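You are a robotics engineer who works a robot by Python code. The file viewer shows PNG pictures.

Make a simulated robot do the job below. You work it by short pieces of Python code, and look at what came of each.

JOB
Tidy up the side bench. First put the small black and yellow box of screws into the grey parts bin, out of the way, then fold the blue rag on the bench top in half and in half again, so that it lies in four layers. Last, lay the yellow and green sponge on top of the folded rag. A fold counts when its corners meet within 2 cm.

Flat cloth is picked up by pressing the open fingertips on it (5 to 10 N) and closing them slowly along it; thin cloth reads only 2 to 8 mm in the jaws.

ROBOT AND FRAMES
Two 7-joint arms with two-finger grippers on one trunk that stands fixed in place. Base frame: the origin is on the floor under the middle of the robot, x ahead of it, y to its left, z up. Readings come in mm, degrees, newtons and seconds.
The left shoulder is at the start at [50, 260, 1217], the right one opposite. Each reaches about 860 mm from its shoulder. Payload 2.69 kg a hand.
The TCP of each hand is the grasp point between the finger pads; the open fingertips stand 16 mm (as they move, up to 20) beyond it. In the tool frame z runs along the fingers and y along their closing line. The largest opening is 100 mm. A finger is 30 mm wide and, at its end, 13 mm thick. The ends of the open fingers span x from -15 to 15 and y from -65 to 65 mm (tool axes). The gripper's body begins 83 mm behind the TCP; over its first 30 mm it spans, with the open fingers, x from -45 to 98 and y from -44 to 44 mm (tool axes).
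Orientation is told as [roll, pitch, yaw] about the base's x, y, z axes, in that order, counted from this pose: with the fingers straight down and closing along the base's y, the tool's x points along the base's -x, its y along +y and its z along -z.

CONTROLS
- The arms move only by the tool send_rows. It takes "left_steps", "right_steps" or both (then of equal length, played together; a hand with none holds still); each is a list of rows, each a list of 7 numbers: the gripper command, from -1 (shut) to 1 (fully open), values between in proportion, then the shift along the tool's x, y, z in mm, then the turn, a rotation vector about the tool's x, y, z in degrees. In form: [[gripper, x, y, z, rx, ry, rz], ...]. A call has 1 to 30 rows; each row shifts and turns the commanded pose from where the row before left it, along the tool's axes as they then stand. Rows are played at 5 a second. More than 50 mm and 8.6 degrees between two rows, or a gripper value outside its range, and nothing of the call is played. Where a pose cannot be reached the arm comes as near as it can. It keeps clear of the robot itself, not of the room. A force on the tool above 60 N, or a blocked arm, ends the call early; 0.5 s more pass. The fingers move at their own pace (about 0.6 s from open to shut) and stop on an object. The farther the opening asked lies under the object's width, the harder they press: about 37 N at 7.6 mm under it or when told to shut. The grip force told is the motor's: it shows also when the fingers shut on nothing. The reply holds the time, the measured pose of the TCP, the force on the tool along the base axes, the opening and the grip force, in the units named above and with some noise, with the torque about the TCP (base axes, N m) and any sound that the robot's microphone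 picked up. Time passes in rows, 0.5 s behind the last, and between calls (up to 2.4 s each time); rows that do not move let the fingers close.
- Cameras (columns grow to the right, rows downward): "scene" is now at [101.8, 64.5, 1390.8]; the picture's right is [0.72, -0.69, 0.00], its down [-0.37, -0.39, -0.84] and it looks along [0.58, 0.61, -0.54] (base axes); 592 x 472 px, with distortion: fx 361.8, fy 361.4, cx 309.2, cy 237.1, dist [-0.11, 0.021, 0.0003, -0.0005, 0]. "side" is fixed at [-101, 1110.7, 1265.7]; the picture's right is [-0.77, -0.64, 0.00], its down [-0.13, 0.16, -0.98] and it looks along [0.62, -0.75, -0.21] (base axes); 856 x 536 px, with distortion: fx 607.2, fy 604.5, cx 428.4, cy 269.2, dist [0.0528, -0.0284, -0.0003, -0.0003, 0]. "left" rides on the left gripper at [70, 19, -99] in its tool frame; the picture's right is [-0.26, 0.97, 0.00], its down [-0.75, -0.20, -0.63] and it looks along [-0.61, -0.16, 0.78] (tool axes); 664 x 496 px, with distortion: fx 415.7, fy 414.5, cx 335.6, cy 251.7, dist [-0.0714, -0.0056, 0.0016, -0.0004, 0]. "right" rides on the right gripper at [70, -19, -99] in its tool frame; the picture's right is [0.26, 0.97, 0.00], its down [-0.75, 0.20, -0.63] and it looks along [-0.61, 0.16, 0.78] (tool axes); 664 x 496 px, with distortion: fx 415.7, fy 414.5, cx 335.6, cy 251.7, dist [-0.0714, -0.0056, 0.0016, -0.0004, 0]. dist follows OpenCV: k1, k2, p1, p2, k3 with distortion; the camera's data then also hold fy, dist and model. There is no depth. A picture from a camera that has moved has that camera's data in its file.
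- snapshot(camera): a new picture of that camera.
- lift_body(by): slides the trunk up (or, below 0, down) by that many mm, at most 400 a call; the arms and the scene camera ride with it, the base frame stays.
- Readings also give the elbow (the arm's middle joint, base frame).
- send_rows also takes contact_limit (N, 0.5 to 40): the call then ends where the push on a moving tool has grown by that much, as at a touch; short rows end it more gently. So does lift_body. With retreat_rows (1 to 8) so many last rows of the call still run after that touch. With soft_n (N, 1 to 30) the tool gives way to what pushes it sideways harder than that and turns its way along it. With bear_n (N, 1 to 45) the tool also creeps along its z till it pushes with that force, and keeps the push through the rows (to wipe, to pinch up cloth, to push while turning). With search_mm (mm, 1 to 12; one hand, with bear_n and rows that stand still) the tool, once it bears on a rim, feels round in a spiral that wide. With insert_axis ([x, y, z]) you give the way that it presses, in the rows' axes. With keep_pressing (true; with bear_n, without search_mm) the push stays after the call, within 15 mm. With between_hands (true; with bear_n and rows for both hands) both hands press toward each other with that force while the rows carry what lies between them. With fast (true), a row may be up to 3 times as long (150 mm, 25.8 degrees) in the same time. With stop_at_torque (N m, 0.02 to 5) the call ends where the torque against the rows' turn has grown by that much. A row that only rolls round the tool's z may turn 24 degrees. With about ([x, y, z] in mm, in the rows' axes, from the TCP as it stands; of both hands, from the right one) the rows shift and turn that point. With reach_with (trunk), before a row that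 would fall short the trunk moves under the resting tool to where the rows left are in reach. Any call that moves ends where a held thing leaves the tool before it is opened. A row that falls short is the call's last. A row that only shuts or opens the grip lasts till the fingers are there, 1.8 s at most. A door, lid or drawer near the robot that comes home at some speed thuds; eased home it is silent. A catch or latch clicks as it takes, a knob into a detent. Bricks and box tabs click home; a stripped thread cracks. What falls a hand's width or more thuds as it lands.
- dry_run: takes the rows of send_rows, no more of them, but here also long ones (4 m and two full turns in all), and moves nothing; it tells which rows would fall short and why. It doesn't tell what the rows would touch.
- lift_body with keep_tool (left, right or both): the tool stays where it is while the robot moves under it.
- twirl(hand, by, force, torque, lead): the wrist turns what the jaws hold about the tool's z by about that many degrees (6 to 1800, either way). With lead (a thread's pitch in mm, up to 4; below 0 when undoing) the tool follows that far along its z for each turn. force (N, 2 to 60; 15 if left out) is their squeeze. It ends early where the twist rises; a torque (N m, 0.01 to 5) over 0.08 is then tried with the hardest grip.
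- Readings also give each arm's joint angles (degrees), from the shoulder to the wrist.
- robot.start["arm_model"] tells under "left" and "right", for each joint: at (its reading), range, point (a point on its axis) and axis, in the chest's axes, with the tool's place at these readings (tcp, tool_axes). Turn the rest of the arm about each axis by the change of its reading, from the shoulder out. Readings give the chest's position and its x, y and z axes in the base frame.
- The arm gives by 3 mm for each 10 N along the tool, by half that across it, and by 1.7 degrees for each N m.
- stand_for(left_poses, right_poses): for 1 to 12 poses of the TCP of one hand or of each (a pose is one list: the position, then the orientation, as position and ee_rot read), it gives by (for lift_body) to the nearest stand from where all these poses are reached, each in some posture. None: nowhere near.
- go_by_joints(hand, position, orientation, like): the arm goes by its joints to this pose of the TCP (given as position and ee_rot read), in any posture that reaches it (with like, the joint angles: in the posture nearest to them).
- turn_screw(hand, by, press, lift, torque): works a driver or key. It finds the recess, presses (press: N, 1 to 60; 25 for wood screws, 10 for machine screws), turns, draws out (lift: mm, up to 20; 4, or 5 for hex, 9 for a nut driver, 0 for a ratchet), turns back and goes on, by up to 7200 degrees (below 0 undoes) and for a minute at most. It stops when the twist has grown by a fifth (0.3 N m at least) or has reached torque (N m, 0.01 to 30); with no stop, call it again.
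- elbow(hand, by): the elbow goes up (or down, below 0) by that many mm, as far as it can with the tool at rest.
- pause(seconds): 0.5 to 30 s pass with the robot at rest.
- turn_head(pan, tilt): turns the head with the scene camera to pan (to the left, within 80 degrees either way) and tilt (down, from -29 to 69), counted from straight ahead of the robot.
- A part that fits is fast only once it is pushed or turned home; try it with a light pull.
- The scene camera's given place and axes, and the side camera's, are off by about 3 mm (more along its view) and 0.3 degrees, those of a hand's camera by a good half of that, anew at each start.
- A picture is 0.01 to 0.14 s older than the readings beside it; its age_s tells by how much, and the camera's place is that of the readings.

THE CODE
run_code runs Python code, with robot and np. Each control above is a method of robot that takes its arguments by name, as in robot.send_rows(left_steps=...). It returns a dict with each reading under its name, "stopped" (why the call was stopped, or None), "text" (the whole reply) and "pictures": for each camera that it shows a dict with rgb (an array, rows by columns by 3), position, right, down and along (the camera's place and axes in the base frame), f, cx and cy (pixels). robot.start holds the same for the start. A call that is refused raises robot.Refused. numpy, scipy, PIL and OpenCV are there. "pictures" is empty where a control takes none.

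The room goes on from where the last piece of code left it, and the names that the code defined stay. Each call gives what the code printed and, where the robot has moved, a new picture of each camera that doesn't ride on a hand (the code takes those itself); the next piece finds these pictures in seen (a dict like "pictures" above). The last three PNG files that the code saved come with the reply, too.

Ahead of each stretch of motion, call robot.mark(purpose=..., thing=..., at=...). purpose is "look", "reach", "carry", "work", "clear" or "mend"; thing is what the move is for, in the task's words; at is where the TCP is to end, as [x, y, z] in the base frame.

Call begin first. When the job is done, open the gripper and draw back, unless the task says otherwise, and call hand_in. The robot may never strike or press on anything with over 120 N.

Request:
begin()

```text
The code runs in /workdir/runs/start0.
time: 0.0
left_position: [310.4, 472.6, 1284.8]
left_ee_rot: [-0.1, -0.1, -0.1]
left_wrist_force: [-0.9, -0.9, 0.1]
left_ft_torque: [-0.01, 0.03, -0.04]
left_finger_gap: 99.9
left_gripper_force: 0.1
left_joint angles: [18.3, 121.5, 6.8, 103.8, 127.1, -106.2, 15.9]
left_elbow: [12.3, 539.7, 1387.5]
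right_position: [374.3, 31.0, 1304.5]
right_ee_rot: [0.0, 0.0, 0.0]
right_wrist_force: [-0.5, 0.5, 0.5]
right_ft_torque: [0.01, -0.02, -0.02]
right_finger_gap: 100.0
right_gripper_force: 0.0
right_joint angles: [127.0, 5.2, -83.4, 79.6, 125.6, -104.5, 81.3]
right_elbow: [314.3, -270.3, 1417.9]
trunk travel left (down, up): [-275.0, 48.0]
chest position: [0.3, -0.2, 1217.0]
chest axes: [[1.0, 0.0, 0.0], [0.0, 1.0, 0.0], [0.0, 0.0, 1.0]]
head pan, tilt: [46.2, 32.5]
at 0 s; pictures: scene, side
```

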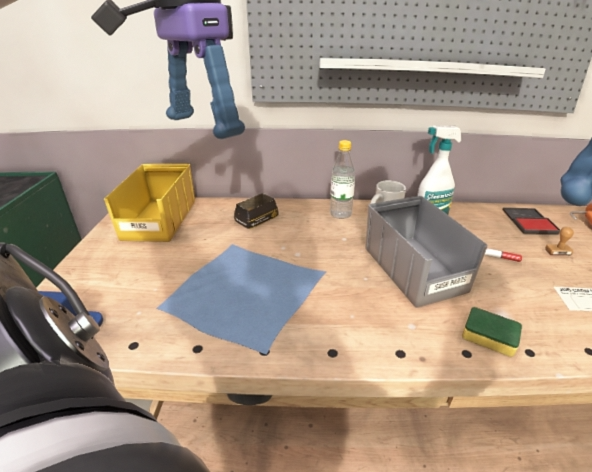

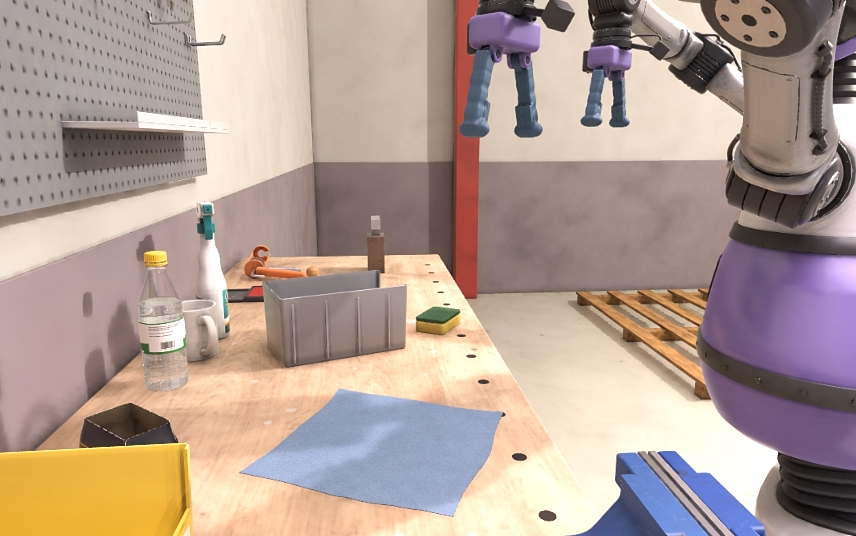

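```python
import cv2, json
from PIL import Image
print(robot.start.keys())
for k,v in robot.start['pictures'].items():
    print(k,{kk:(vv if kk!='rgb' else vv.shape) for kk,vv in v.items()})
print(robot.start['arm_model'])
P={}
for c in ['scene','side','left','right']:
    r=robot.snapshot(camera=c)
    P[c]=r['pictures'][c]
    print(c,{kk:(vv if kk!='rgb' else vv.shape) for kk,vv in P[c].items()})
def save(im,name,s=2):
    Image.fromarray(cv2.resize(im,None,fx=s,fy=s,interpolation=cv2.INTER_CUBIC)).save(name)
save(P['scene']['rgb'],'scene.png',2.5)
save(P['left']['rgb'],'left.png',2)
save(P['right']['rgb'],'right.png',2)
```

```text
dict_keys(['stopped', 'text', 'time', 'left_position', 'left_ee_rot', 'left_wrist_force', 'left_ft_torque', 'left_finger_gap', 'left_gripper_force', 'left_joint angles', 'left_elbow', 'right_position', 'right_ee_rot', 'right_wrist_force', 'right_ft_torque', 'right_finger_gap', 'right_gripper_force', 'right_joint angles', 'right_elbow', 'trunk travel left (down, up)', 'chest position', 'chest axes', 'head pan, tilt', 'pictures', 'arm_model'])
scene {'position': array([ 101.8,   64.5, 1390.8]), 'right': array([ 0.7218, -0.6921,  0.    ]), 'down': array([-0.3717, -0.3876, -0.8436]), 'along': array([ 0.5838,  0.6089, -0.537 ]), 'f': 361.8, 'cx': 309.2, 'cy': 237.1, 'fy': 361.4, 'dist': array([-0.11  ,  0.021 ,  0.0003, -0.0005,  0.    ]), 'model': 'radial', 'age_s': 0.092, 'rgb': (472, 592, 3)}
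right {'position': array([ 304.8,   11.9, 1404. ]), 'right': array([-2.574e-01,  9.663e-01,  1.000e-04]), 'down': array([0.7507, 0.1999, 0.6296]), 'along': array([ 0.6084,  0.1621, -0.7769]), 'f': 415.7, 'cx': 335.6, 'cy': 251.7, 'fy': 414.5, 'dist': array([-0.0714, -0.0056,  0.0016, -0.0004,  0.    ]), 'model': 'radial', 'age_s': 0.113, 'rgb': (496, 664, 3)}
left {'position': array([ 240.7,  491.3, 1383.7]), 'right': array([0.2561, 0.9666, 0.0011]), 'down': array([ 0.7511, -0.1998,  0.6292]), 'along': array([ 0.6084, -0.1603, -0.7773]), 'f': 415.7, 'cx': 335.6, 'cy': 251.7, 'fy': 414.5, 'dist': array([-0.0714, -0.0056,  0.0016, -0.0004,  0.    ]), 'model': 'radial', 'age_s': 0.088, 'rgb': (496, 664, 3)}
side {'position': array([-101. , 1110.7, 1265.7]), 'right': array([-0.7704, -0.6376,  0.    ]), 'down': array([-0.1333,  0.1611, -0.9779]), 'along': array([ 0.6235, -0.7534, -0.2091]), 'f': 607.2, 'cx': 428.4, 'cy': 269.2, 'fy': 604.5, 'dist': array([ 0.0528, -0.0284, -0.0003, -0.0003,  0.    ]), 'model': 'radial', 'age_s': 0.102, 'rgb': (536, 856, 3)}
{'left': {'at': [18.35, 121.53, 6.83, 103.77, 127.11, -106.19, 15.91], 'range': [[-66.0, 170.0], [-23.0, 147.0], [-147.0, 147.0], [2.0, 144.0], [-164.0, 164.0], [-115.0, 115.0], [-172.0, 172.0]], 'point': [[50.0, 191.4, 0.0], [50.0, 260.0, 0.0], [33.7, 344.4, 49.1], [13.9, 540.0, 172.0], [109.6, 529.3, 212.1], [310.6, 472.0, 272.8], [310.6, 472.0, 217.8]], 'axis': [[0.0, -1.0, 0.0], [0.9492, 0.0, 0.3148], [0.1646, -0.8524, -0.4963], [0.3793, 0.5192, -0.7659], [-0.9235, 0.2633, -0.2789], [-0.2742, -0.9617, 0.0001], [-0.0001, 0.0001, 1.0]], 'slides': [False, False, False, False, False, False, False], 'tcp': [310.6, 472.0, 67.8], 'tool_axes': [[-1.0, 0.0001, -0.0001], [0.0001, 1.0, -0.0001], [0.0001, -0.0001, -1.0]]}, 'right':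 {'at': [126.98, 5.23, -83.38, 79.63, 125.56, -104.52, 81.3], 'range': [[-66.0, 170.0], [-23.0, 147.0], [-147.0, 147.0], [2.0, 144.0], [-164.0, 164.0], [-115.0, 115.0], [-172.0, 172.0]], 'point': [[50.0, -191.4, 0.0], [50.0, -260.0, 0.0], [128.8, -269.0, 59.3], [312.6, -270.3, 200.6], [343.2, -177.7, 237.7], [375.0, 30.4, 292.5], [375.0, 30.5, 237.5]], 'axis': [[0.0, -1.0, 0.0], [0.6015, 0.0, -0.7988], [0.7955, -0.0912, 0.599], [-0.6059, -0.1149, 0.7872], [0.1462, 0.9566, 0.2521], [0.9885, -0.1511, 0.0], [0.0002, 0.0013, -1.0]], 'slides': [False, False, False, False, False, False, False], 'tcp': [375.1, 30.7, 87.5], 'tool_axes': [[-1.0, -0.0002, -0.0002], [-0.0002, 1.0, 0.0013], [0.0002, 0.0013, -1.0]]}}
scene {'position': array([ 101.8,   64.5, 1390.8]), 'right': array([ 0.7218, -0.6921,  0.    ]), 'down': array([-0.3717, -0.3876, -0.8436]), 'along': array([ 0.5838,  0.6089, -0.537 ]), 'f': 361.8, 'cx': 309.2, 'cy': 237.1, 'fy': 361.4, 'dist': array([-0.11  ,  0.021 ,  0.0003, -0.0005,  0.    ]), 'model': 'radial', 'age_s': 0.092, 'rgb': (472, 592, 3)}
side {'position': array([-101. , 1110.7, 1265.7]), 'right': array([-0.7704, -0.6376,  0.    ]), 'down': array([-0.1333,  0.1611, -0.9779]), 'along': array([ 0.6235, -0.7534, -0.2091]), 'f': 607.2, 'cx': 428.4, 'cy': 269.2, 'fy': 604.5, 'dist': array([ 0.0528, -0.0284, -0.0003, -0.0003,  0.    ]), 'model': 'radial', 'age_s': 0.102, 'rgb': (536, 856, 3)}
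left {'position': array([ 240.7,  491.3, 1383.7]), 'right': array([0.2561, 0.9666, 0.0011]), 'down': array([ 0.7511, -0.1998,  0.6292]), 'along': array([ 0.6084, -0.1603, -0.7773]), 'f': 415.7, 'cx': 335.6, 'cy': 251.7, 'fy': 414.5, 'dist': array([-0.0714, -0.0056,  0.0016, -0.0004,  0.    ]), 'model': 'radial', 'age_s': 0.088, 'rgb': (496, 664, 3)}
right {'position': array([ 304.8,   11.9, 1404. ]), 'right': array([-2.574e-01,  9.663e-01,  1.000e-04]), 'down': array([0.7507, 0.1999, 0.6296]), 'along': array([ 0.6084,  0.1621, -0.7769]), 'f': 415.7, 'cx': 335.6, 'cy': 251.7, 'fy': 414.5, 'dist': array([-0.0714, -0.0056,  0.0016, -0.0004,  0.    ]), 'model': 'radial', 'age_s': 0.113, 'rgb': (496, 664, 3)}
at 0 s; pictures: scene.png, left.png, right.png
```

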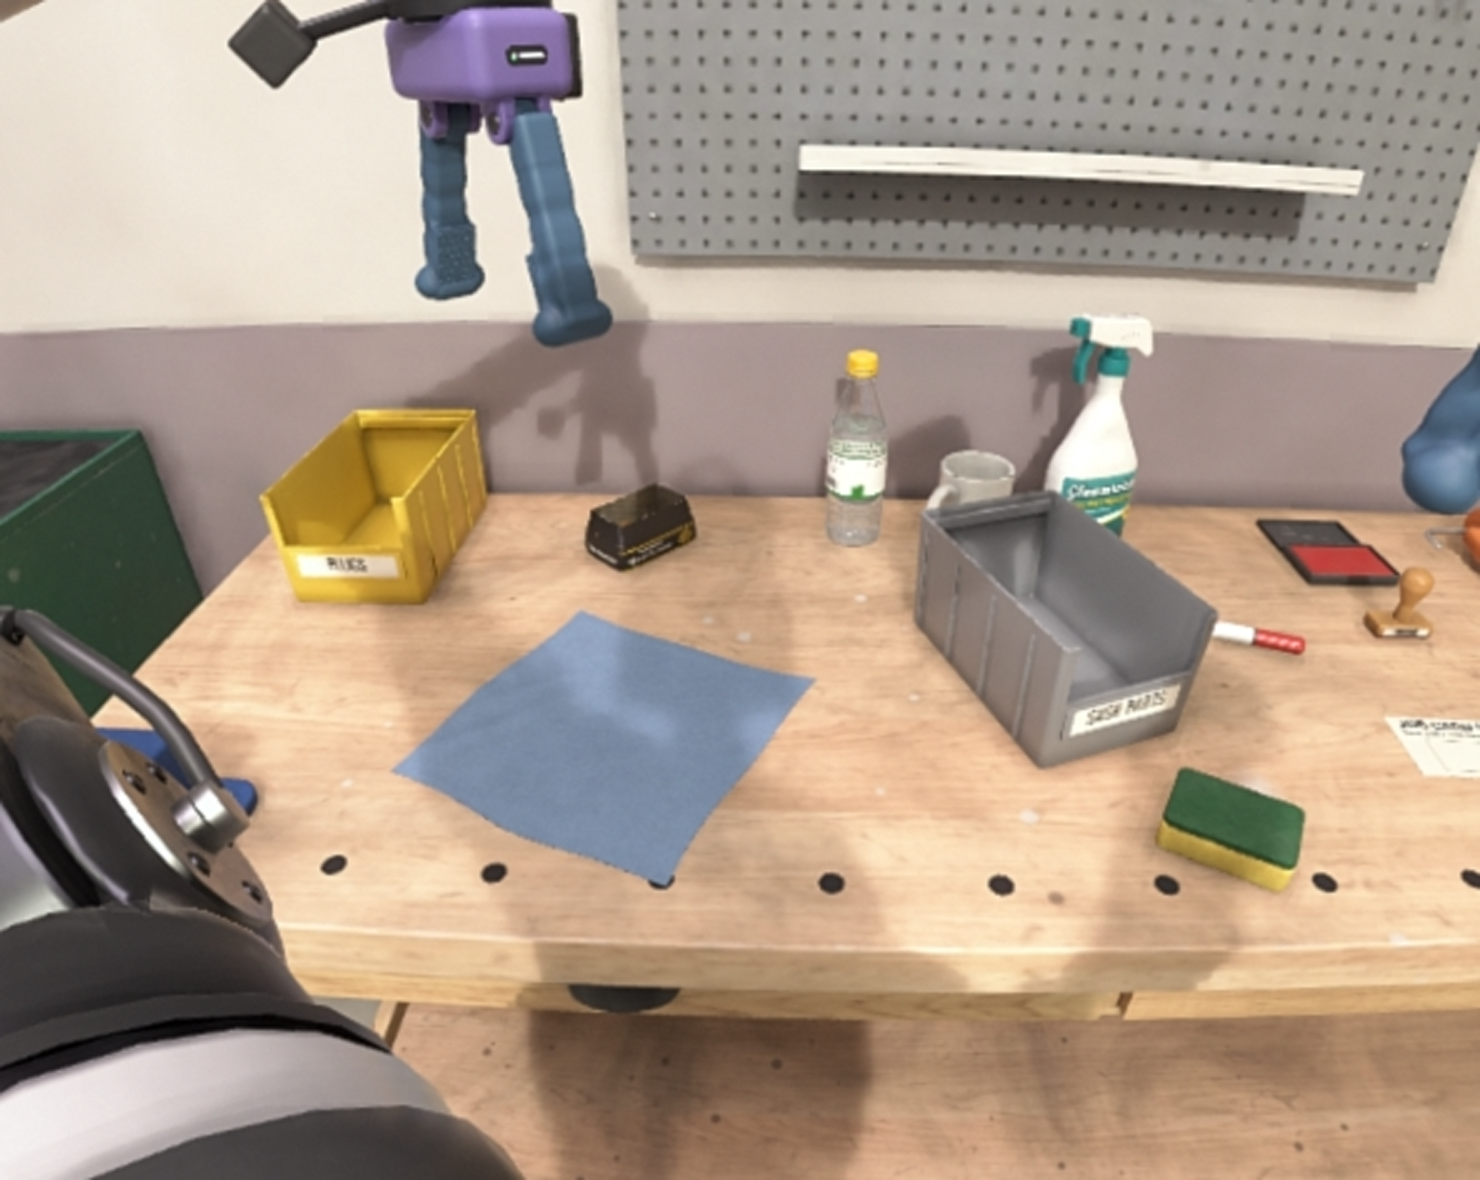

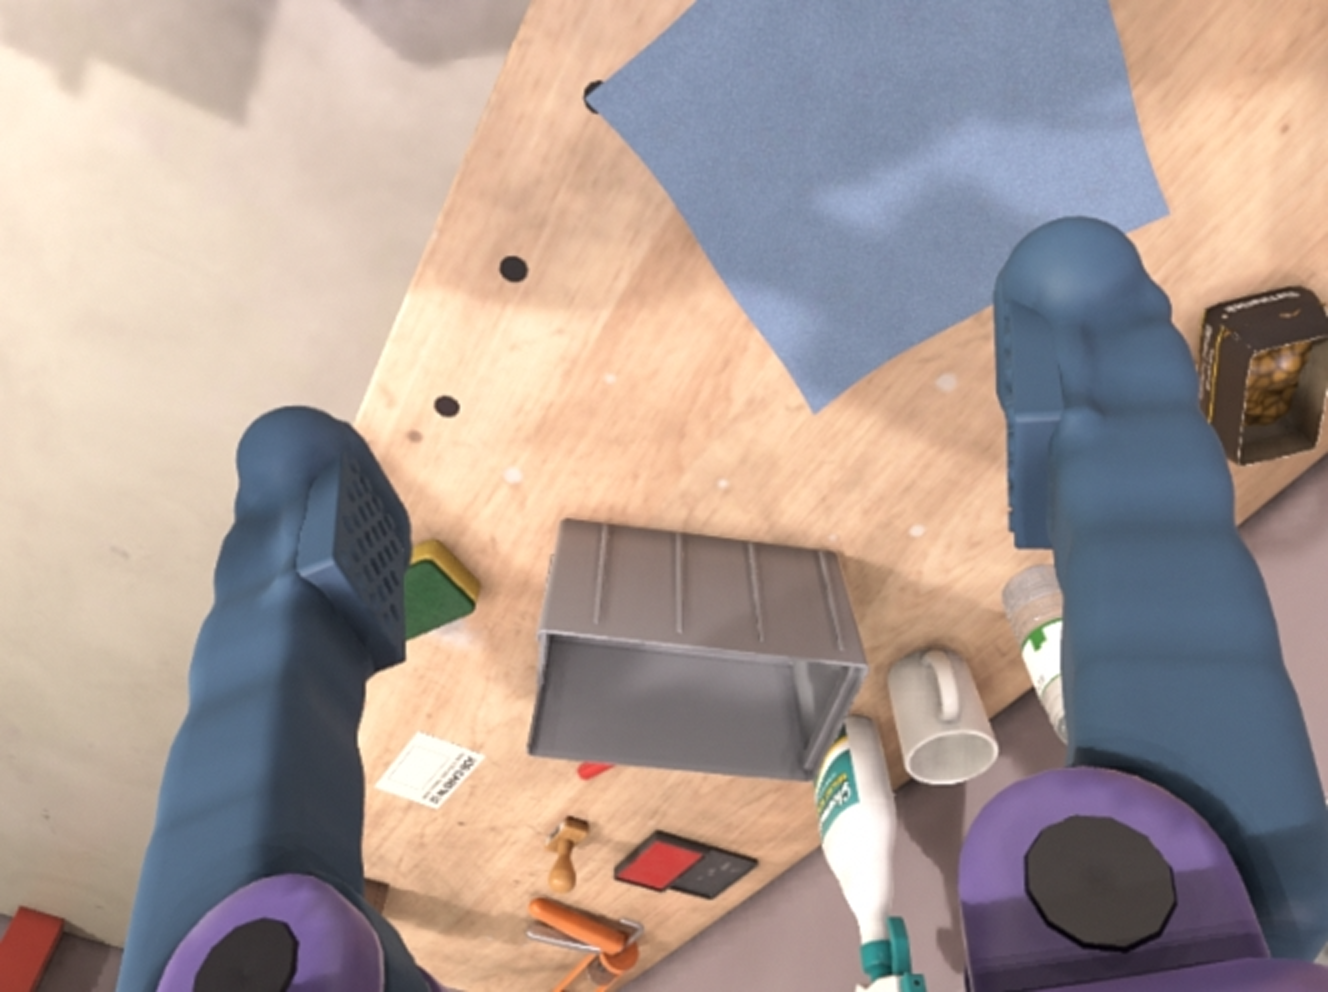

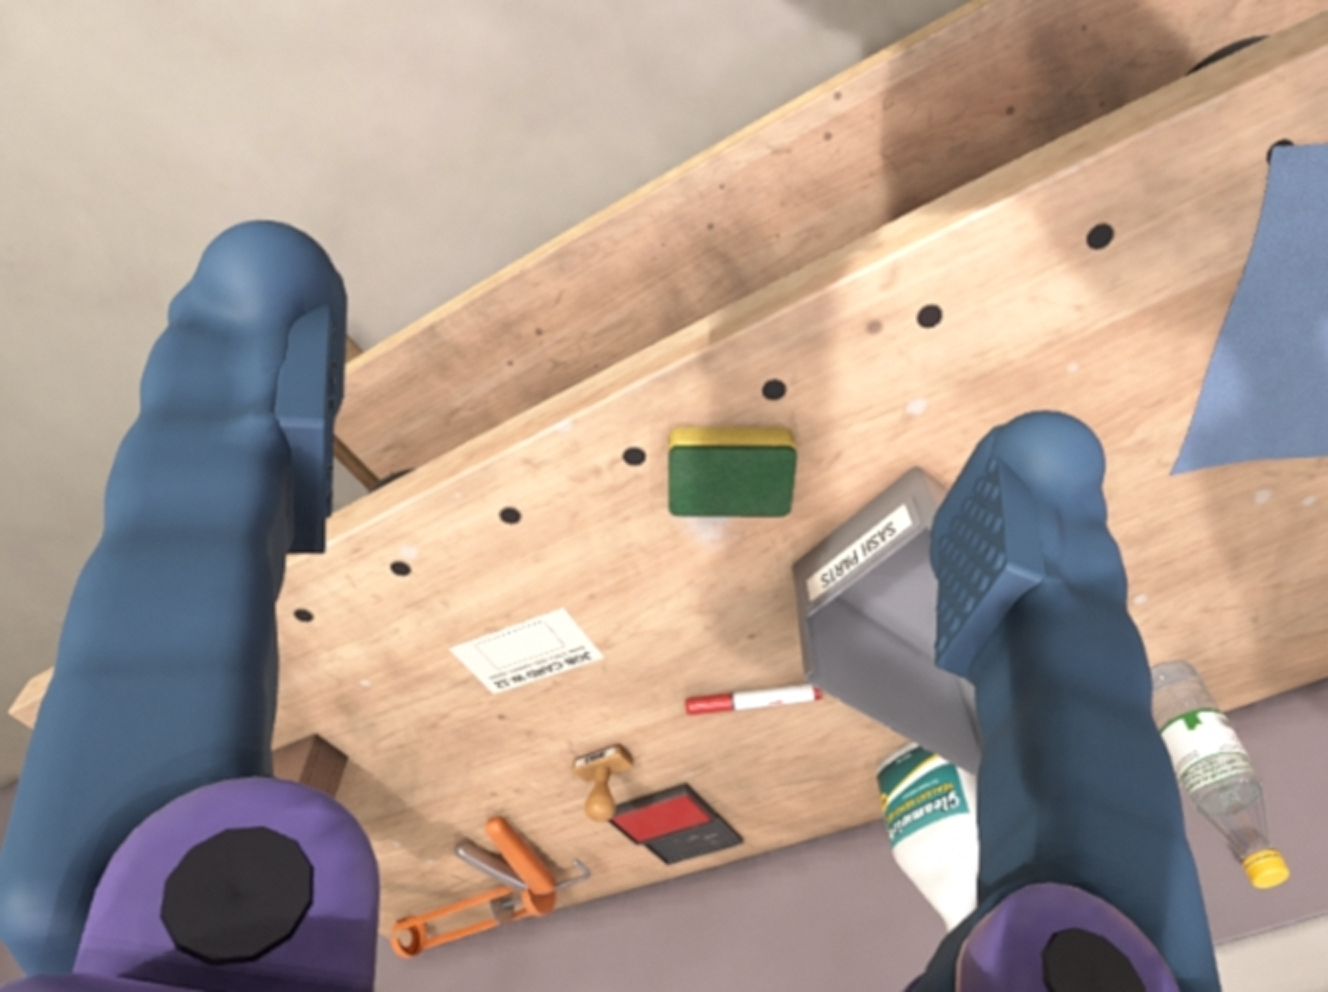

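```python
def K(p): return np.array([[p['f'],0,p['cx']],[0,p.get('fy',p['f']),p['cy']],[0,0,1.]])
def Rc(p): return np.array([p['right'],p['down'],p['along']])
def ray(p,uv):
    n=cv2.undistortPointsIter(np.array([[uv]],float),K(p),np.array(p['dist'],float),None,None,(3,100,1e-9))[0,0]
    d=Rc(p).T@np.array([n[0],n[1],1.]); return np.array(p['position'],float),d/np.linalg.norm(d)
def proj(p,X):
    X=np.atleast_2d(np.array(X,float)); Xc=(X-p['position'])@Rc(p).T
    uv,_=cv2.projectPoints(Xc,np.zeros(3),np.zeros(3),K(p),np.array(p['dist'],float)); return uv[:,0]
def onz(p,uv,z):
    o,d=ray(p,uv); return o+d*(z-o[2])/d[2]
def tri(*obs):
    A=np.zeros((3,3));b=np.zeros(3);rs=[ray(p,uv) for p,uv in obs]
    for o,d in rs:
        M=np.eye(3)-np.outer(d,d);A+=M;b+=M@o
    X=np.linalg.solve(A,b)
    return X,[round(float(np.linalg.norm(np.cross(X-o,d))),1) for o,d in rs]
def crop(p,x0,y0,x1,y1,name,s=6,grid=10,pts=None):
    im=p['rgb'][y0:y1,x0:x1]
    im=cv2.resize(im,None,fx=s,fy=s,interpolation=cv2.INTER_CUBIC).copy()
    for x in range((x0//grid+1)*grid,x1,grid):
        X=int((x-x0+.5)*s); cv2.line(im,(X,0),(X,8),(255,0,0),1); cv2.putText(im,str(x),(X-12,20),0,0.35,(255,0,0),1)
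    for y in range((y0//grid+1)*grid,y1,grid):
        Y=int((y-y0+.5)*s); cv2.line(im,(0,Y),(8,Y),(255,0,0),1); cv2.putText(im,str(y),(10,Y+4),0,0.35,(255,0,0),1)
    if pts is not None:
        for u,v in pts: cv2.circle(im,(int((u-x0+.5)*s),int((v-y0+.5)*s)),3,(255,0,255),-1)
    Image.fromarray(im).save(name)
np.set_printoptions(precision=1,suppress=True)
def s25(u,v): return ((u+.5)/2.5-.5,(v+.5)/2.5-.5)
def s2(u,v): return ((u+.5)/2-.5,(v+.5)/2-.5)
S,D,L,R=P['scene'],P['side'],P['left'],P['right']
print('near',tri((S,s25(667,885)),(D,(503,412)),(L,s2(586,98)),(R,s2(1272,147))))
print('right',tri((S,s25(815,680)),(D,(340,389)),(L,s2(816,413)),(R,s2(1171,475))))
print('far',tri((S,s25(582,611)),(D,(240,472)),(L,s2(1169,213))))
print('left',tri((S,s25(392,770)),(D,(453,516))))
print('hole',tri((S,s25(831,883)),(D,(483.5,381.5)),(L,s2(513,268)),(R,s2(1100,236))))
print('hole',tri((S,s25(1001,885)),(D,(471,356)),(L,s2(447,406)),(R,s2(929,316))))
print('hole',tri((S,s25(494,872)),(D,(519,457))))
print('hole',tri((S,s25(333,864)),(D,(547,516))))
crop(S,220,180,295,240,'a.png',12)
crop(D,65,390,195,470,'b.png',8)
crop(L,580,130,664,245,'c.png',8)
```

```text
near (array([336. , 415.8, 880.5]), [3.1, 0.9, 1.1, 3.1])
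right (array([580.6, 508. , 879.9]), [2.4, 1.5, 1.3, 2.5])
far (array([486.6, 748.4, 883. ]), [2.6, 1.7, 1.0])
left (array([241.7, 659.5, 883.7]), [2.2, 2.2])
hole (array([422.1, 338.6, 879.4]), [2.5, 0.4, 0.9, 2.7])
hole (array([507.7, 253.7, 878.5]), [2.1, 0.8, 1.0, 2.6])
hole (array([252. , 510.9, 882. ]), [1.4, 1.4])
hole (array([166.6, 596.7, 882.9]), [1.4, 1.4])
at 0 s; pictures: a.png, b.png, c.png
```

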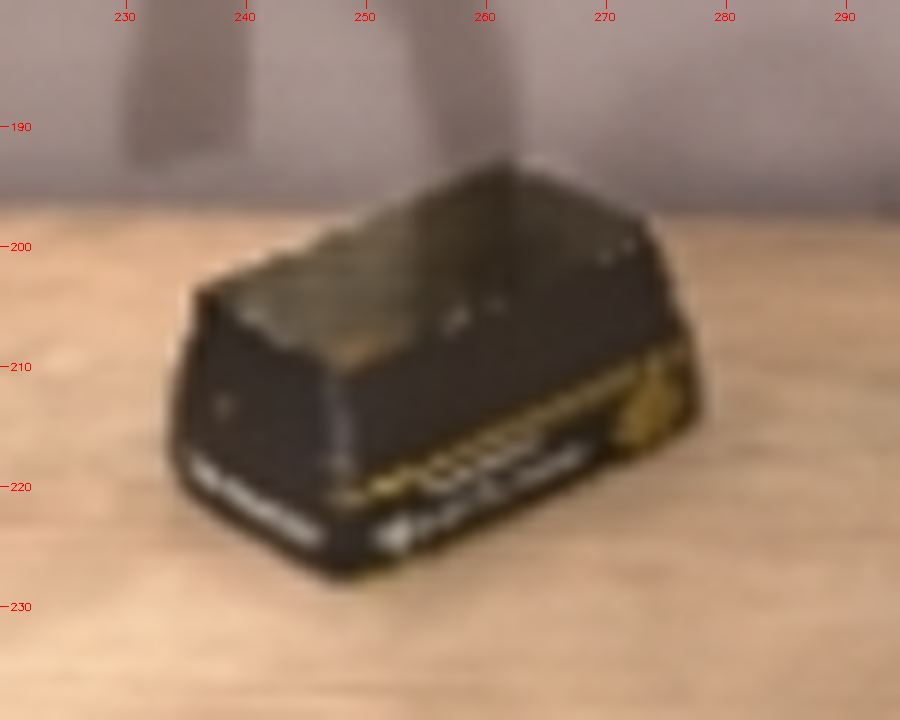

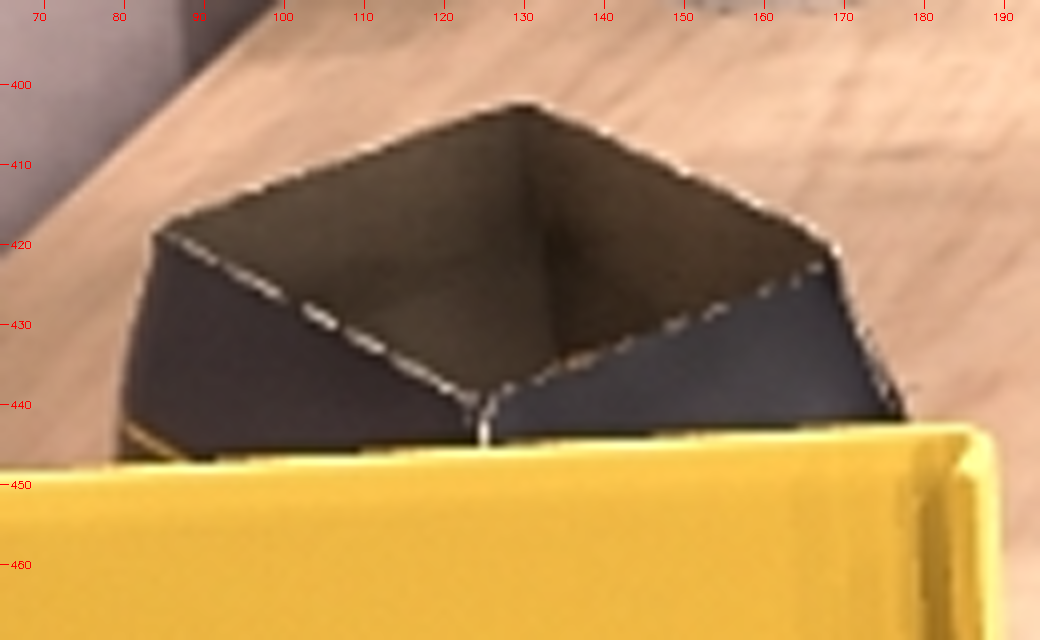

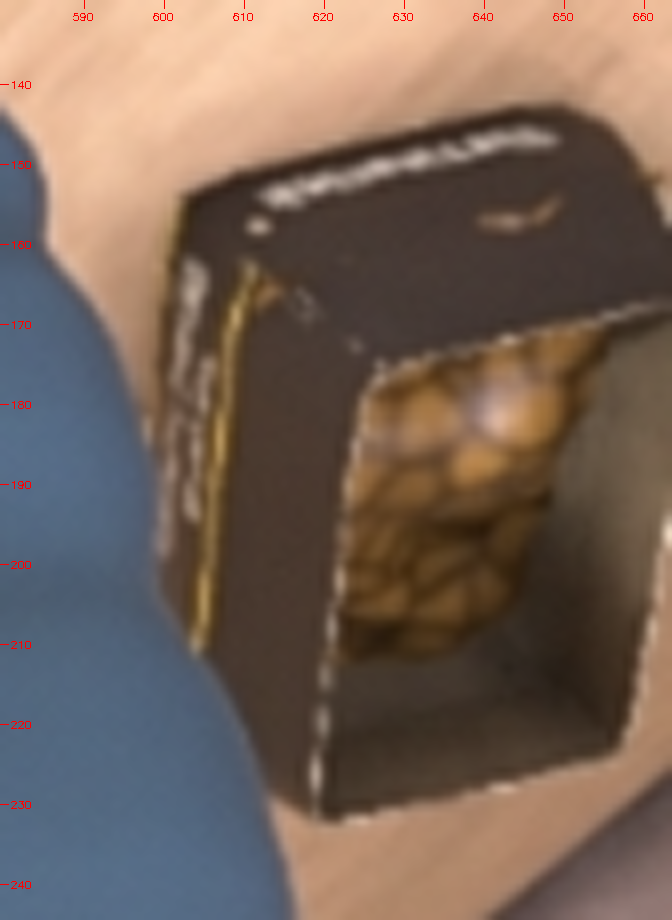

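```python
bA=tri((S,(248,209.5)),(D,(168,421)),(L,(626,176)))
bB=tri((S,(273.5,198)),(D,(130,402.5)),(L,(619,232)))
bC=tri((S,(261.5,193)),(D,(84,418.5)),(L,(657,223)))
bD=tri((S,(236,203.7)),(D,(125,440)))
print(bA,bB,bC,bD,sep='\n')
print('bottom',tri((S,(248,228)),(L,(602,153.5))))
for z in (880,882):
  print([onz(S,uv,z) for uv in [(248,228),(278,214.5),(234,219.5)]],[onz(L,uv,z) for uv in [(602,153.5),(650,142)]])
crop(S,355,185,535,365,'a.png',6)
crop(D,250,255,475,375,'b.png',6)
crop(L,190,245,450,400,'c.png',5)
```

```text
(array([568.6, 786.2, 936.3]), [3.5, 1.2, 3.4])
(array([658.6, 789.8, 937. ]), [4.3, 2.3, 2.4])
(array([657.9, 844.2, 935.1]), [3.4, 1.5, 2.2])
(array([565.9, 839.4, 936. ]), [2.6, 2.6])
bottom (array([552.3, 770.5, 896. ]), [1.0, 1.0])
[array([568.1, 793.6, 880. ]), array([676.5, 795.5, 880. ]), array([566.8, 860.4, 880. ])] [array([561.4, 779.7, 880. ]), array([558.8, 845.6, 880. ])]
[array([566.2, 790.8, 882. ]), array([674.3, 792.7, 882. ]), array([565. , 857.3, 882. ])] [array([560.1, 778.6, 882. ]), array([557.5, 844.1, 882. ])]
at 0 s; pictures: a.png, b.png, c.png
```

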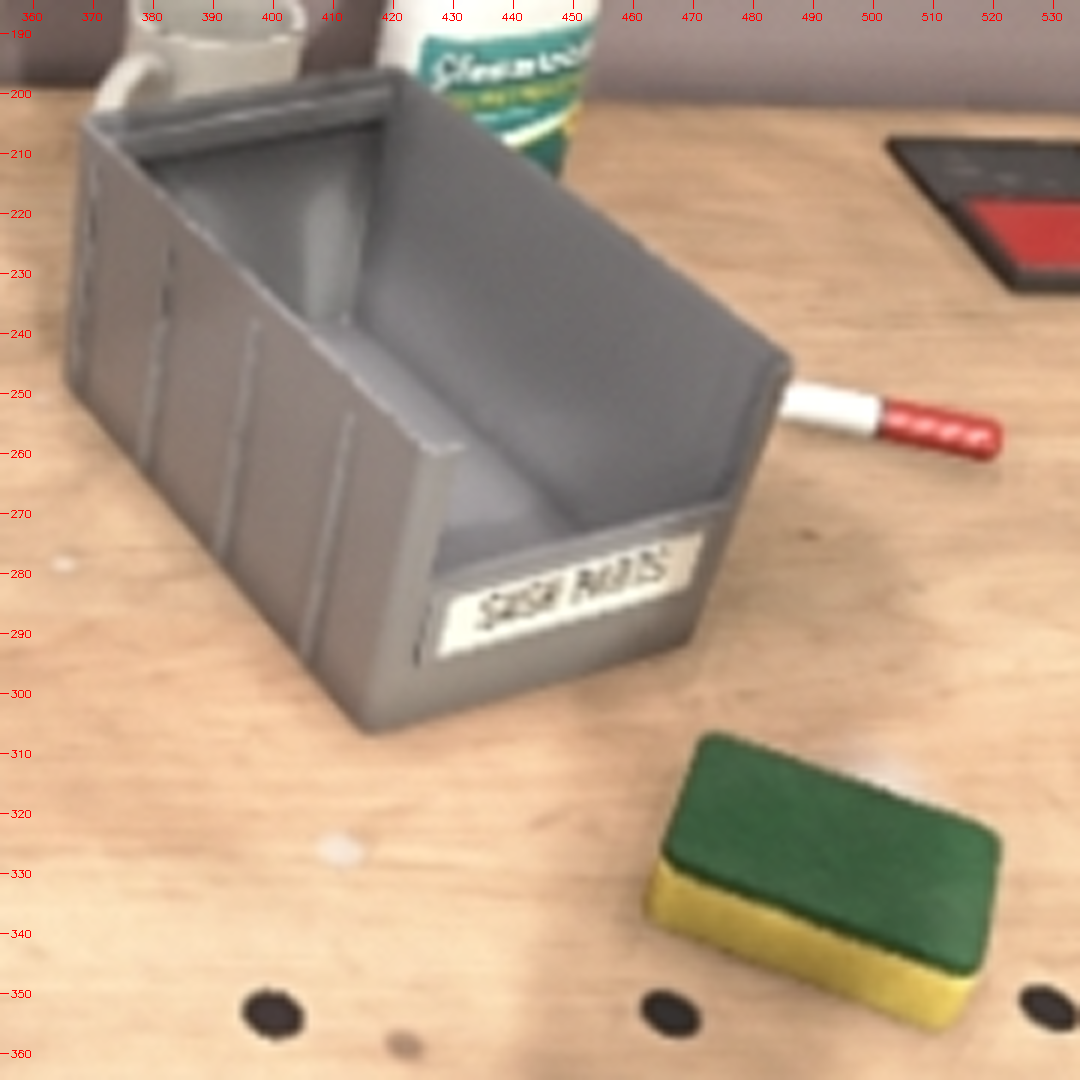

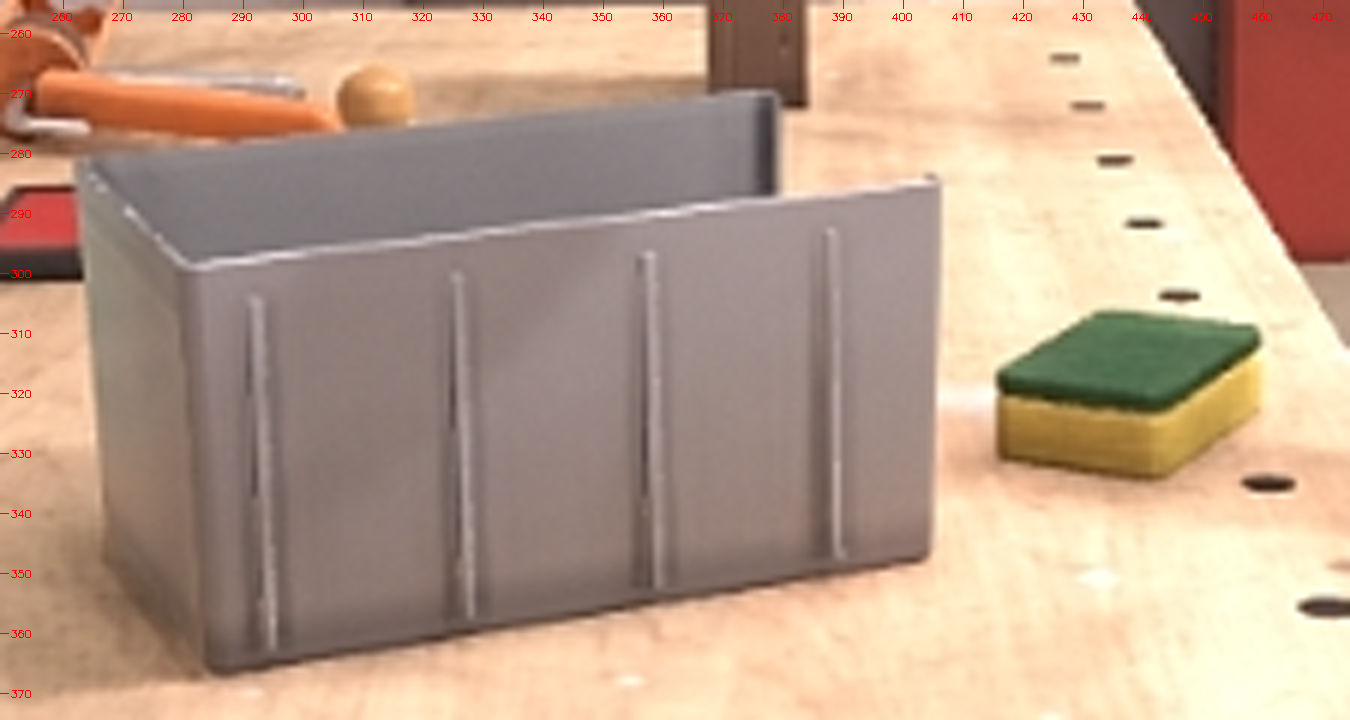

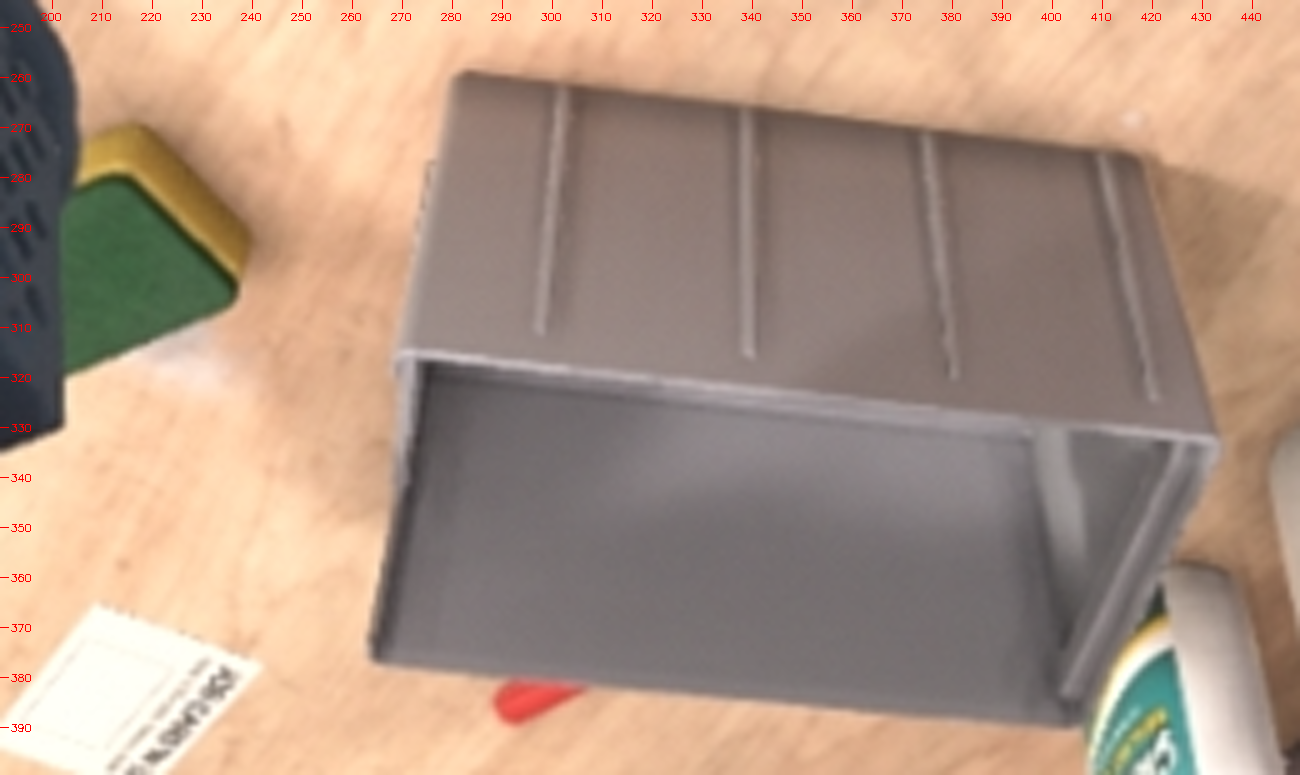

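```python
print('bin FL top',tri((S,(425,259.5)),(D,(406,285)),(L,(269,315))))
print('bin BL top',tri((S,(368.5,204)),(D,(281,299)),(L,(433,332))))
print('bin FR top',tri((S,(486.5,245)),(D,(379,270)),(L,(263.5,377))))
print('bin BR top',tri((S,(421,195.5)),(D,(262,281)),(L,(407,390))))
print('bin FL bot',tri((S,(416,307)),(D,(405,348)),(L,(281,259))))
print('bin BL bot',tri((S,(365,249)),(D,(285,367)),(L,(418,276))))
# sponge top corners
print('sp',tri((S,(472,305.5)),(D,(414,319)),(L,(239,304)),(R,s2(793,518))))
print('sp',tri((S,(463.5,329)),(D,(444,321)),(L,(215,178)),(R,s2(797,447))))
print('sp',tri((S,(463.5,329)),(D,(444,321)),(L,(215,278)),(R,s2(797,447))))
print('sp',tri((S,(518,347.5)),(D,(461,310)),(R,s2(667,447))))
print('sp',tri((S,(523,323)),(D,(432,306)),(R,s2(669,518))))
print('bottle cap',tri((S,s25(863,355)),(D,(155,253)),(R,s2(1268,871))))
print('spray top',tri((S,s25(1110,318)),(D,(205,204))))
print('mug',tri((S,s25(977,465)),(D,(195,304)),(L,s2(952,757))))
print('shelf L',tri((S,s25(801,147)),(D,(139,113))))
print('shelf R',tri((S,s25(1362,172)),(D,(228,124))))
print('wall',[onz(S,s25(*uv),880) for uv in [(500,493),(800,498),(1200,507)]])
print('front',[onz(S,s25(*uv),880) for uv in [(300,932),(800,949),(1400,946)]])
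print('yellow bin',tri((S,s25(407,497)),(D,(188,445))),[onz(S,s25(*uv),880) for uv in [(298,600),(425,603),(488,497)]])
print('vise',tri((S,s25(250,785)),(D,(617,453))))
save(D['rgb'],'side.png',2)
```

```text
bin FL top (array([ 621.9,  299.8, 1004.1]), [0.8, 1.3, 1.8])
bin BL top (array([ 716.9,  508.4, 1004.2]), [2.6, 0.5, 2.3])
bin FR top (array([ 752.7,  238.8, 1004.8]), [0.7, 1.0, 0.4])
bin BR top (array([ 852. ,  450.2, 1003.8]), [1.3, 0.4, 1.6])
bin FL bot (array([627.3, 300.3, 881. ]), [1.4, 0.7, 0.8])
bin BL bot (array([718.6, 505.6, 881.3]), [0.4, 0.8, 0.7])
sp (array([682.2, 210.7, 907.2]), [1.9, 1.1, 1.6, 0.7])
sp (array([570.5, 211.1, 903.3]), [39.5, 32.5, 111.4, 50.2])
sp (array([617.8, 193.6, 906.9]), [2.5, 3.4, 3.0, 3.4])
sp (array([643.3, 101.1, 907.3]), [2.6, 1.1, 2.6])
sp (array([708.8, 118.2, 908. ]), [0.7, 1.5, 1.5])
bottle cap (array([ 808.5,  666.5, 1093.3]), [5.0, 0.9, 5.8])
spray top (array([ 975.1,  481.5, 1145. ]), [1.6, 1.6])
mug (array([890.2, 566. , 978.2]), [2.7, 1.4, 1.9])
shelf L (array([ 746.3,  700. , 1301.1]), [2.0, 2.0])
shelf R (array([1128.4,  320.8, 1298.9]), [0.9, 0.9])
wall [array([ 569.5, 1063.2,  880. ]), array([836.7, 783.1, 880. ]), array([1192.9,  415.6,  880. ])]
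front [array([126.8, 556.8, 880. ]), array([368.4, 317.6, 880. ]), array([655.6,  25. , 880. ])]
yellow bin (array([ 378.3,  865.8, 1005.9]), [4.7, 4.7]) [array([280.3, 987.2, 880. ]), array([379.7, 884. , 880. ]), array([ 552.4, 1063.8,  880. ])]
vise (array([119.8, 588.9, 978.4]), [20.5, 20.5])
at 0 s; pictures: side.png
```

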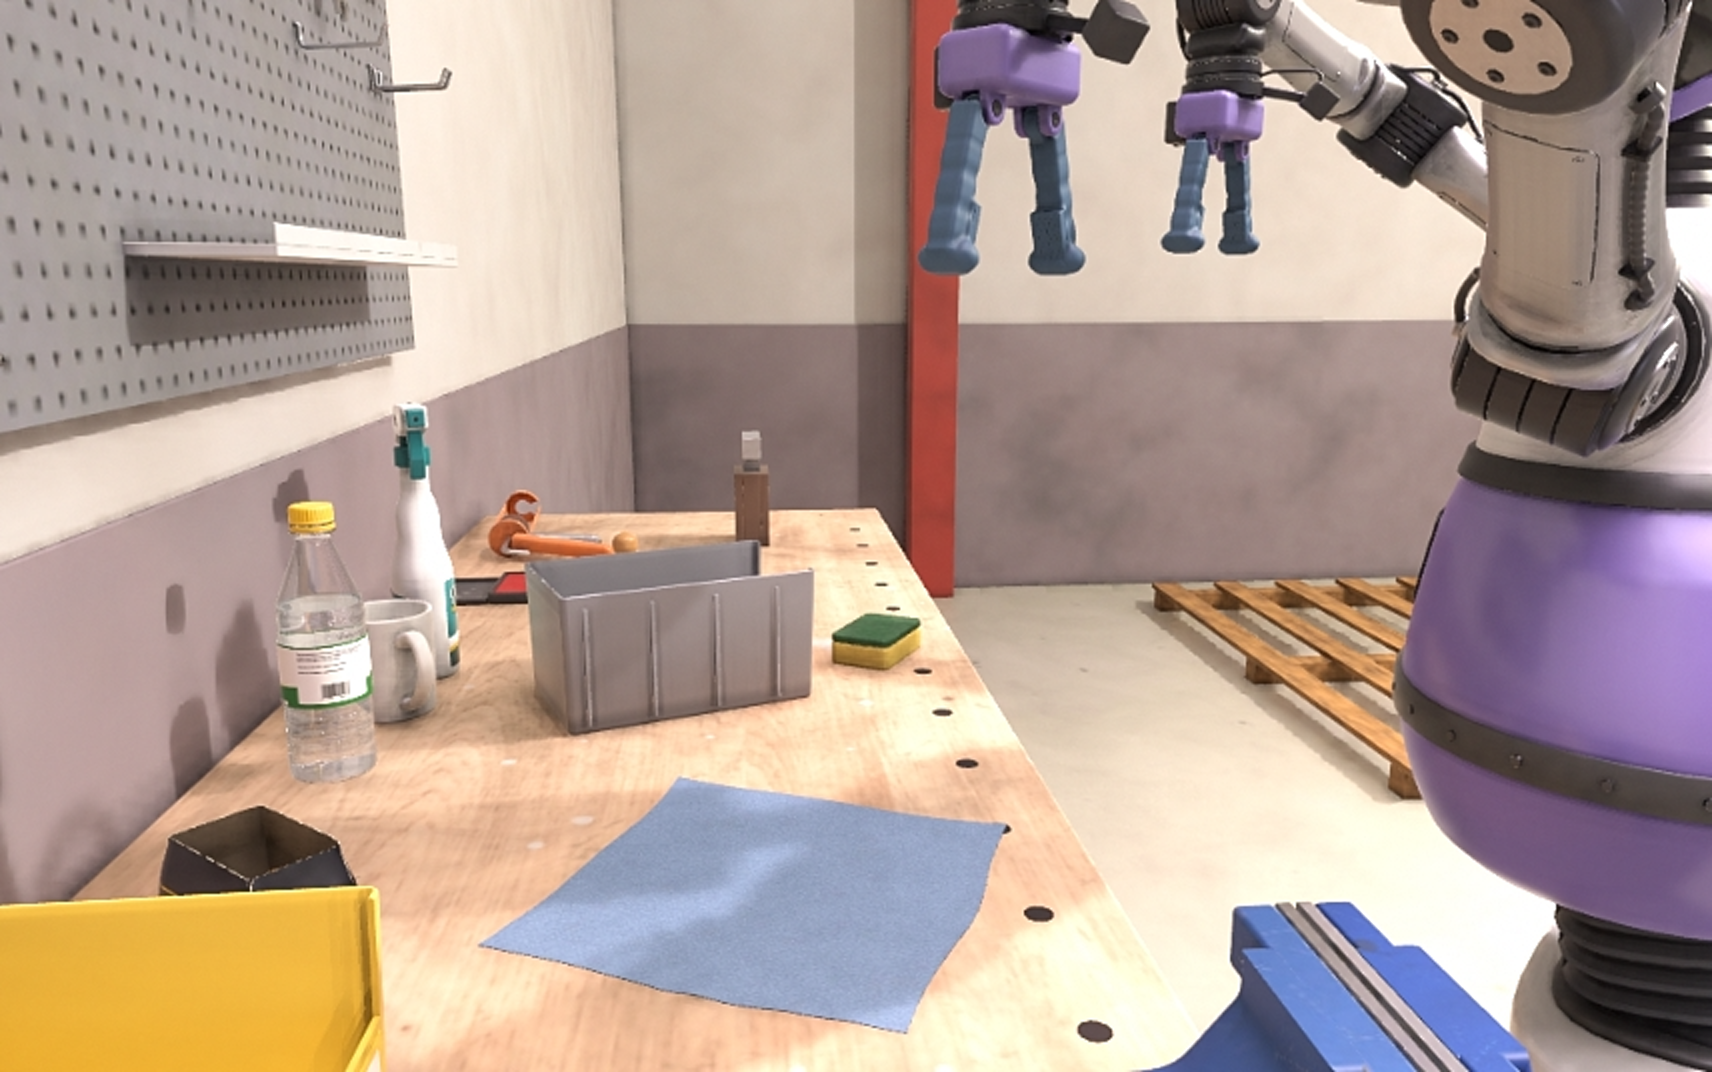

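```python
import time,os
print(os.cpu_count())
from scipy.spatial.transform import Rotation as Ro
from scipy.optimize import least_squares
AM=robot.start['arm_model']
R0=np.diag([-1.,1,-1])
def rpy2R(rpy): return Ro.from_euler('xyz',rpy,degrees=True).as_matrix()@R0
def R2rpy(Rm): return Ro.from_matrix(Rm@R0.T).as_euler('xyz',degrees=True)
def fk(q,cz=1217.,hand='left',full=False):
    m=AM[hand];Rm=np.eye(3);t=np.zeros(3);pts=[];axs=[]
    for i in range(7):
        a=np.array(m['axis'][i]);a=a/np.linalg.norm(a);p=np.array(m['point'][i])
        pts.append(Rm@p+t+[0,0,cz]);axs.append(Rm@a)
        Ri=Ro.from_rotvec(a*np.radians(q[i]-m['at'][i])).as_matrix()
        t=t+Rm@(p-Ri@p);Rm=Rm@Ri
    X=Rm@np.array(m['tcp'])+t+[0,0,cz];Rt=Rm@np.array(m['tool_axes']).T
    return (X,Rt,np.array(pts),np.array(axs)) if full else (X,Rt)
def toolR(az,tilt,camup=True):
    # fingers point towards azimuth az, leaning tilt from the vertical; closing line level
    a,t=np.radians([az,tilt]);z=np.array([np.cos(a)*np.sin(t),np.sin(a)*np.sin(t),-np.cos(t)])
    y=np.array([-np.sin(a),np.cos(a),0.])*(-1 if camup else 1)
    return np.array([np.cross(y,z),y,z]).T
lim=np.array(AM['left']['range'])
def ik(X,Rt,q0,cz,w=0.02):
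    def f(q):
        x,r=fk(q,cz);return np.r_[x-X,Ro.from_matrix(r@Rt.T).as_rotvec()*300,w*(q-q0)]
    s=least_squares(f,np.clip(q0,lim[:,0]+1.1,lim[:,1]-1.1),bounds=(lim[:,0]+1,lim[:,1]-1))
    return s.x,np.linalg.norm(s.fun[:6])
for x0,az,tl in [(612,2.5,0),(600,20,45),(600,20,50),(600,20,55),(600,15,55),(595,20,48),(605,25,50),(585,12,52)]:
    Rt=toolR(az,tl);X=np.array([x0,814,905.]);w=X-205*Rt[:,2]
    print(x0,az,tl,np.hypot(w[0]-50,w[1]-260).round(1),w, robot.stand_for(left_poses=[list(X)+list(R2rpy(Rt))]))
crop(D,450,0,660,150,'a.png',6)
crop(S,80,0,260,150,'b.png',7)
```

```text
2
612 2.5 0 789.2 [ 612.  814. 1110.] {'stopped': None, 'text': 'by: None', 'by': None, 'pictures': {}}
600 20 45 652.4 [ 463.8  764.4 1050. ] {'stopped': None, 'text': 'by: None', 'by': None, 'pictures': {}}
600 20 50 642.1 [ 452.4  760.3 1036.8] {'stopped': None, 'text': 'by: None', 'by': None, 'pictures': {}}
600 20 55 632.8 [ 442.2  756.6 1022.6] {'stopped': None, 'text': 'by: None', 'by': None, 'pictures': {}}
600 15 55 641.1 [ 437.8  770.5 1022.6] {'stopped': None, 'text': 'by: None', 'by': None, 'pictures': {}}
595 20 48 642.9 [ 451.8  761.9 1042.2] {'stopped': None, 'text': 'by: None', 'by': None, 'pictures': {}}
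605 25 50 638.8 [ 462.7  747.6 1036.8] {'stopped': None, 'text': 'by: None', 'by': None, 'pictures': {}}
585 12 52 642.6 [ 427.   780.4 1031.2] {'stopped': None, 'text': 'by: None', 'by': None, 'pictures': {}}
at 0 s; pictures: scene, side, a.png, b.png
```

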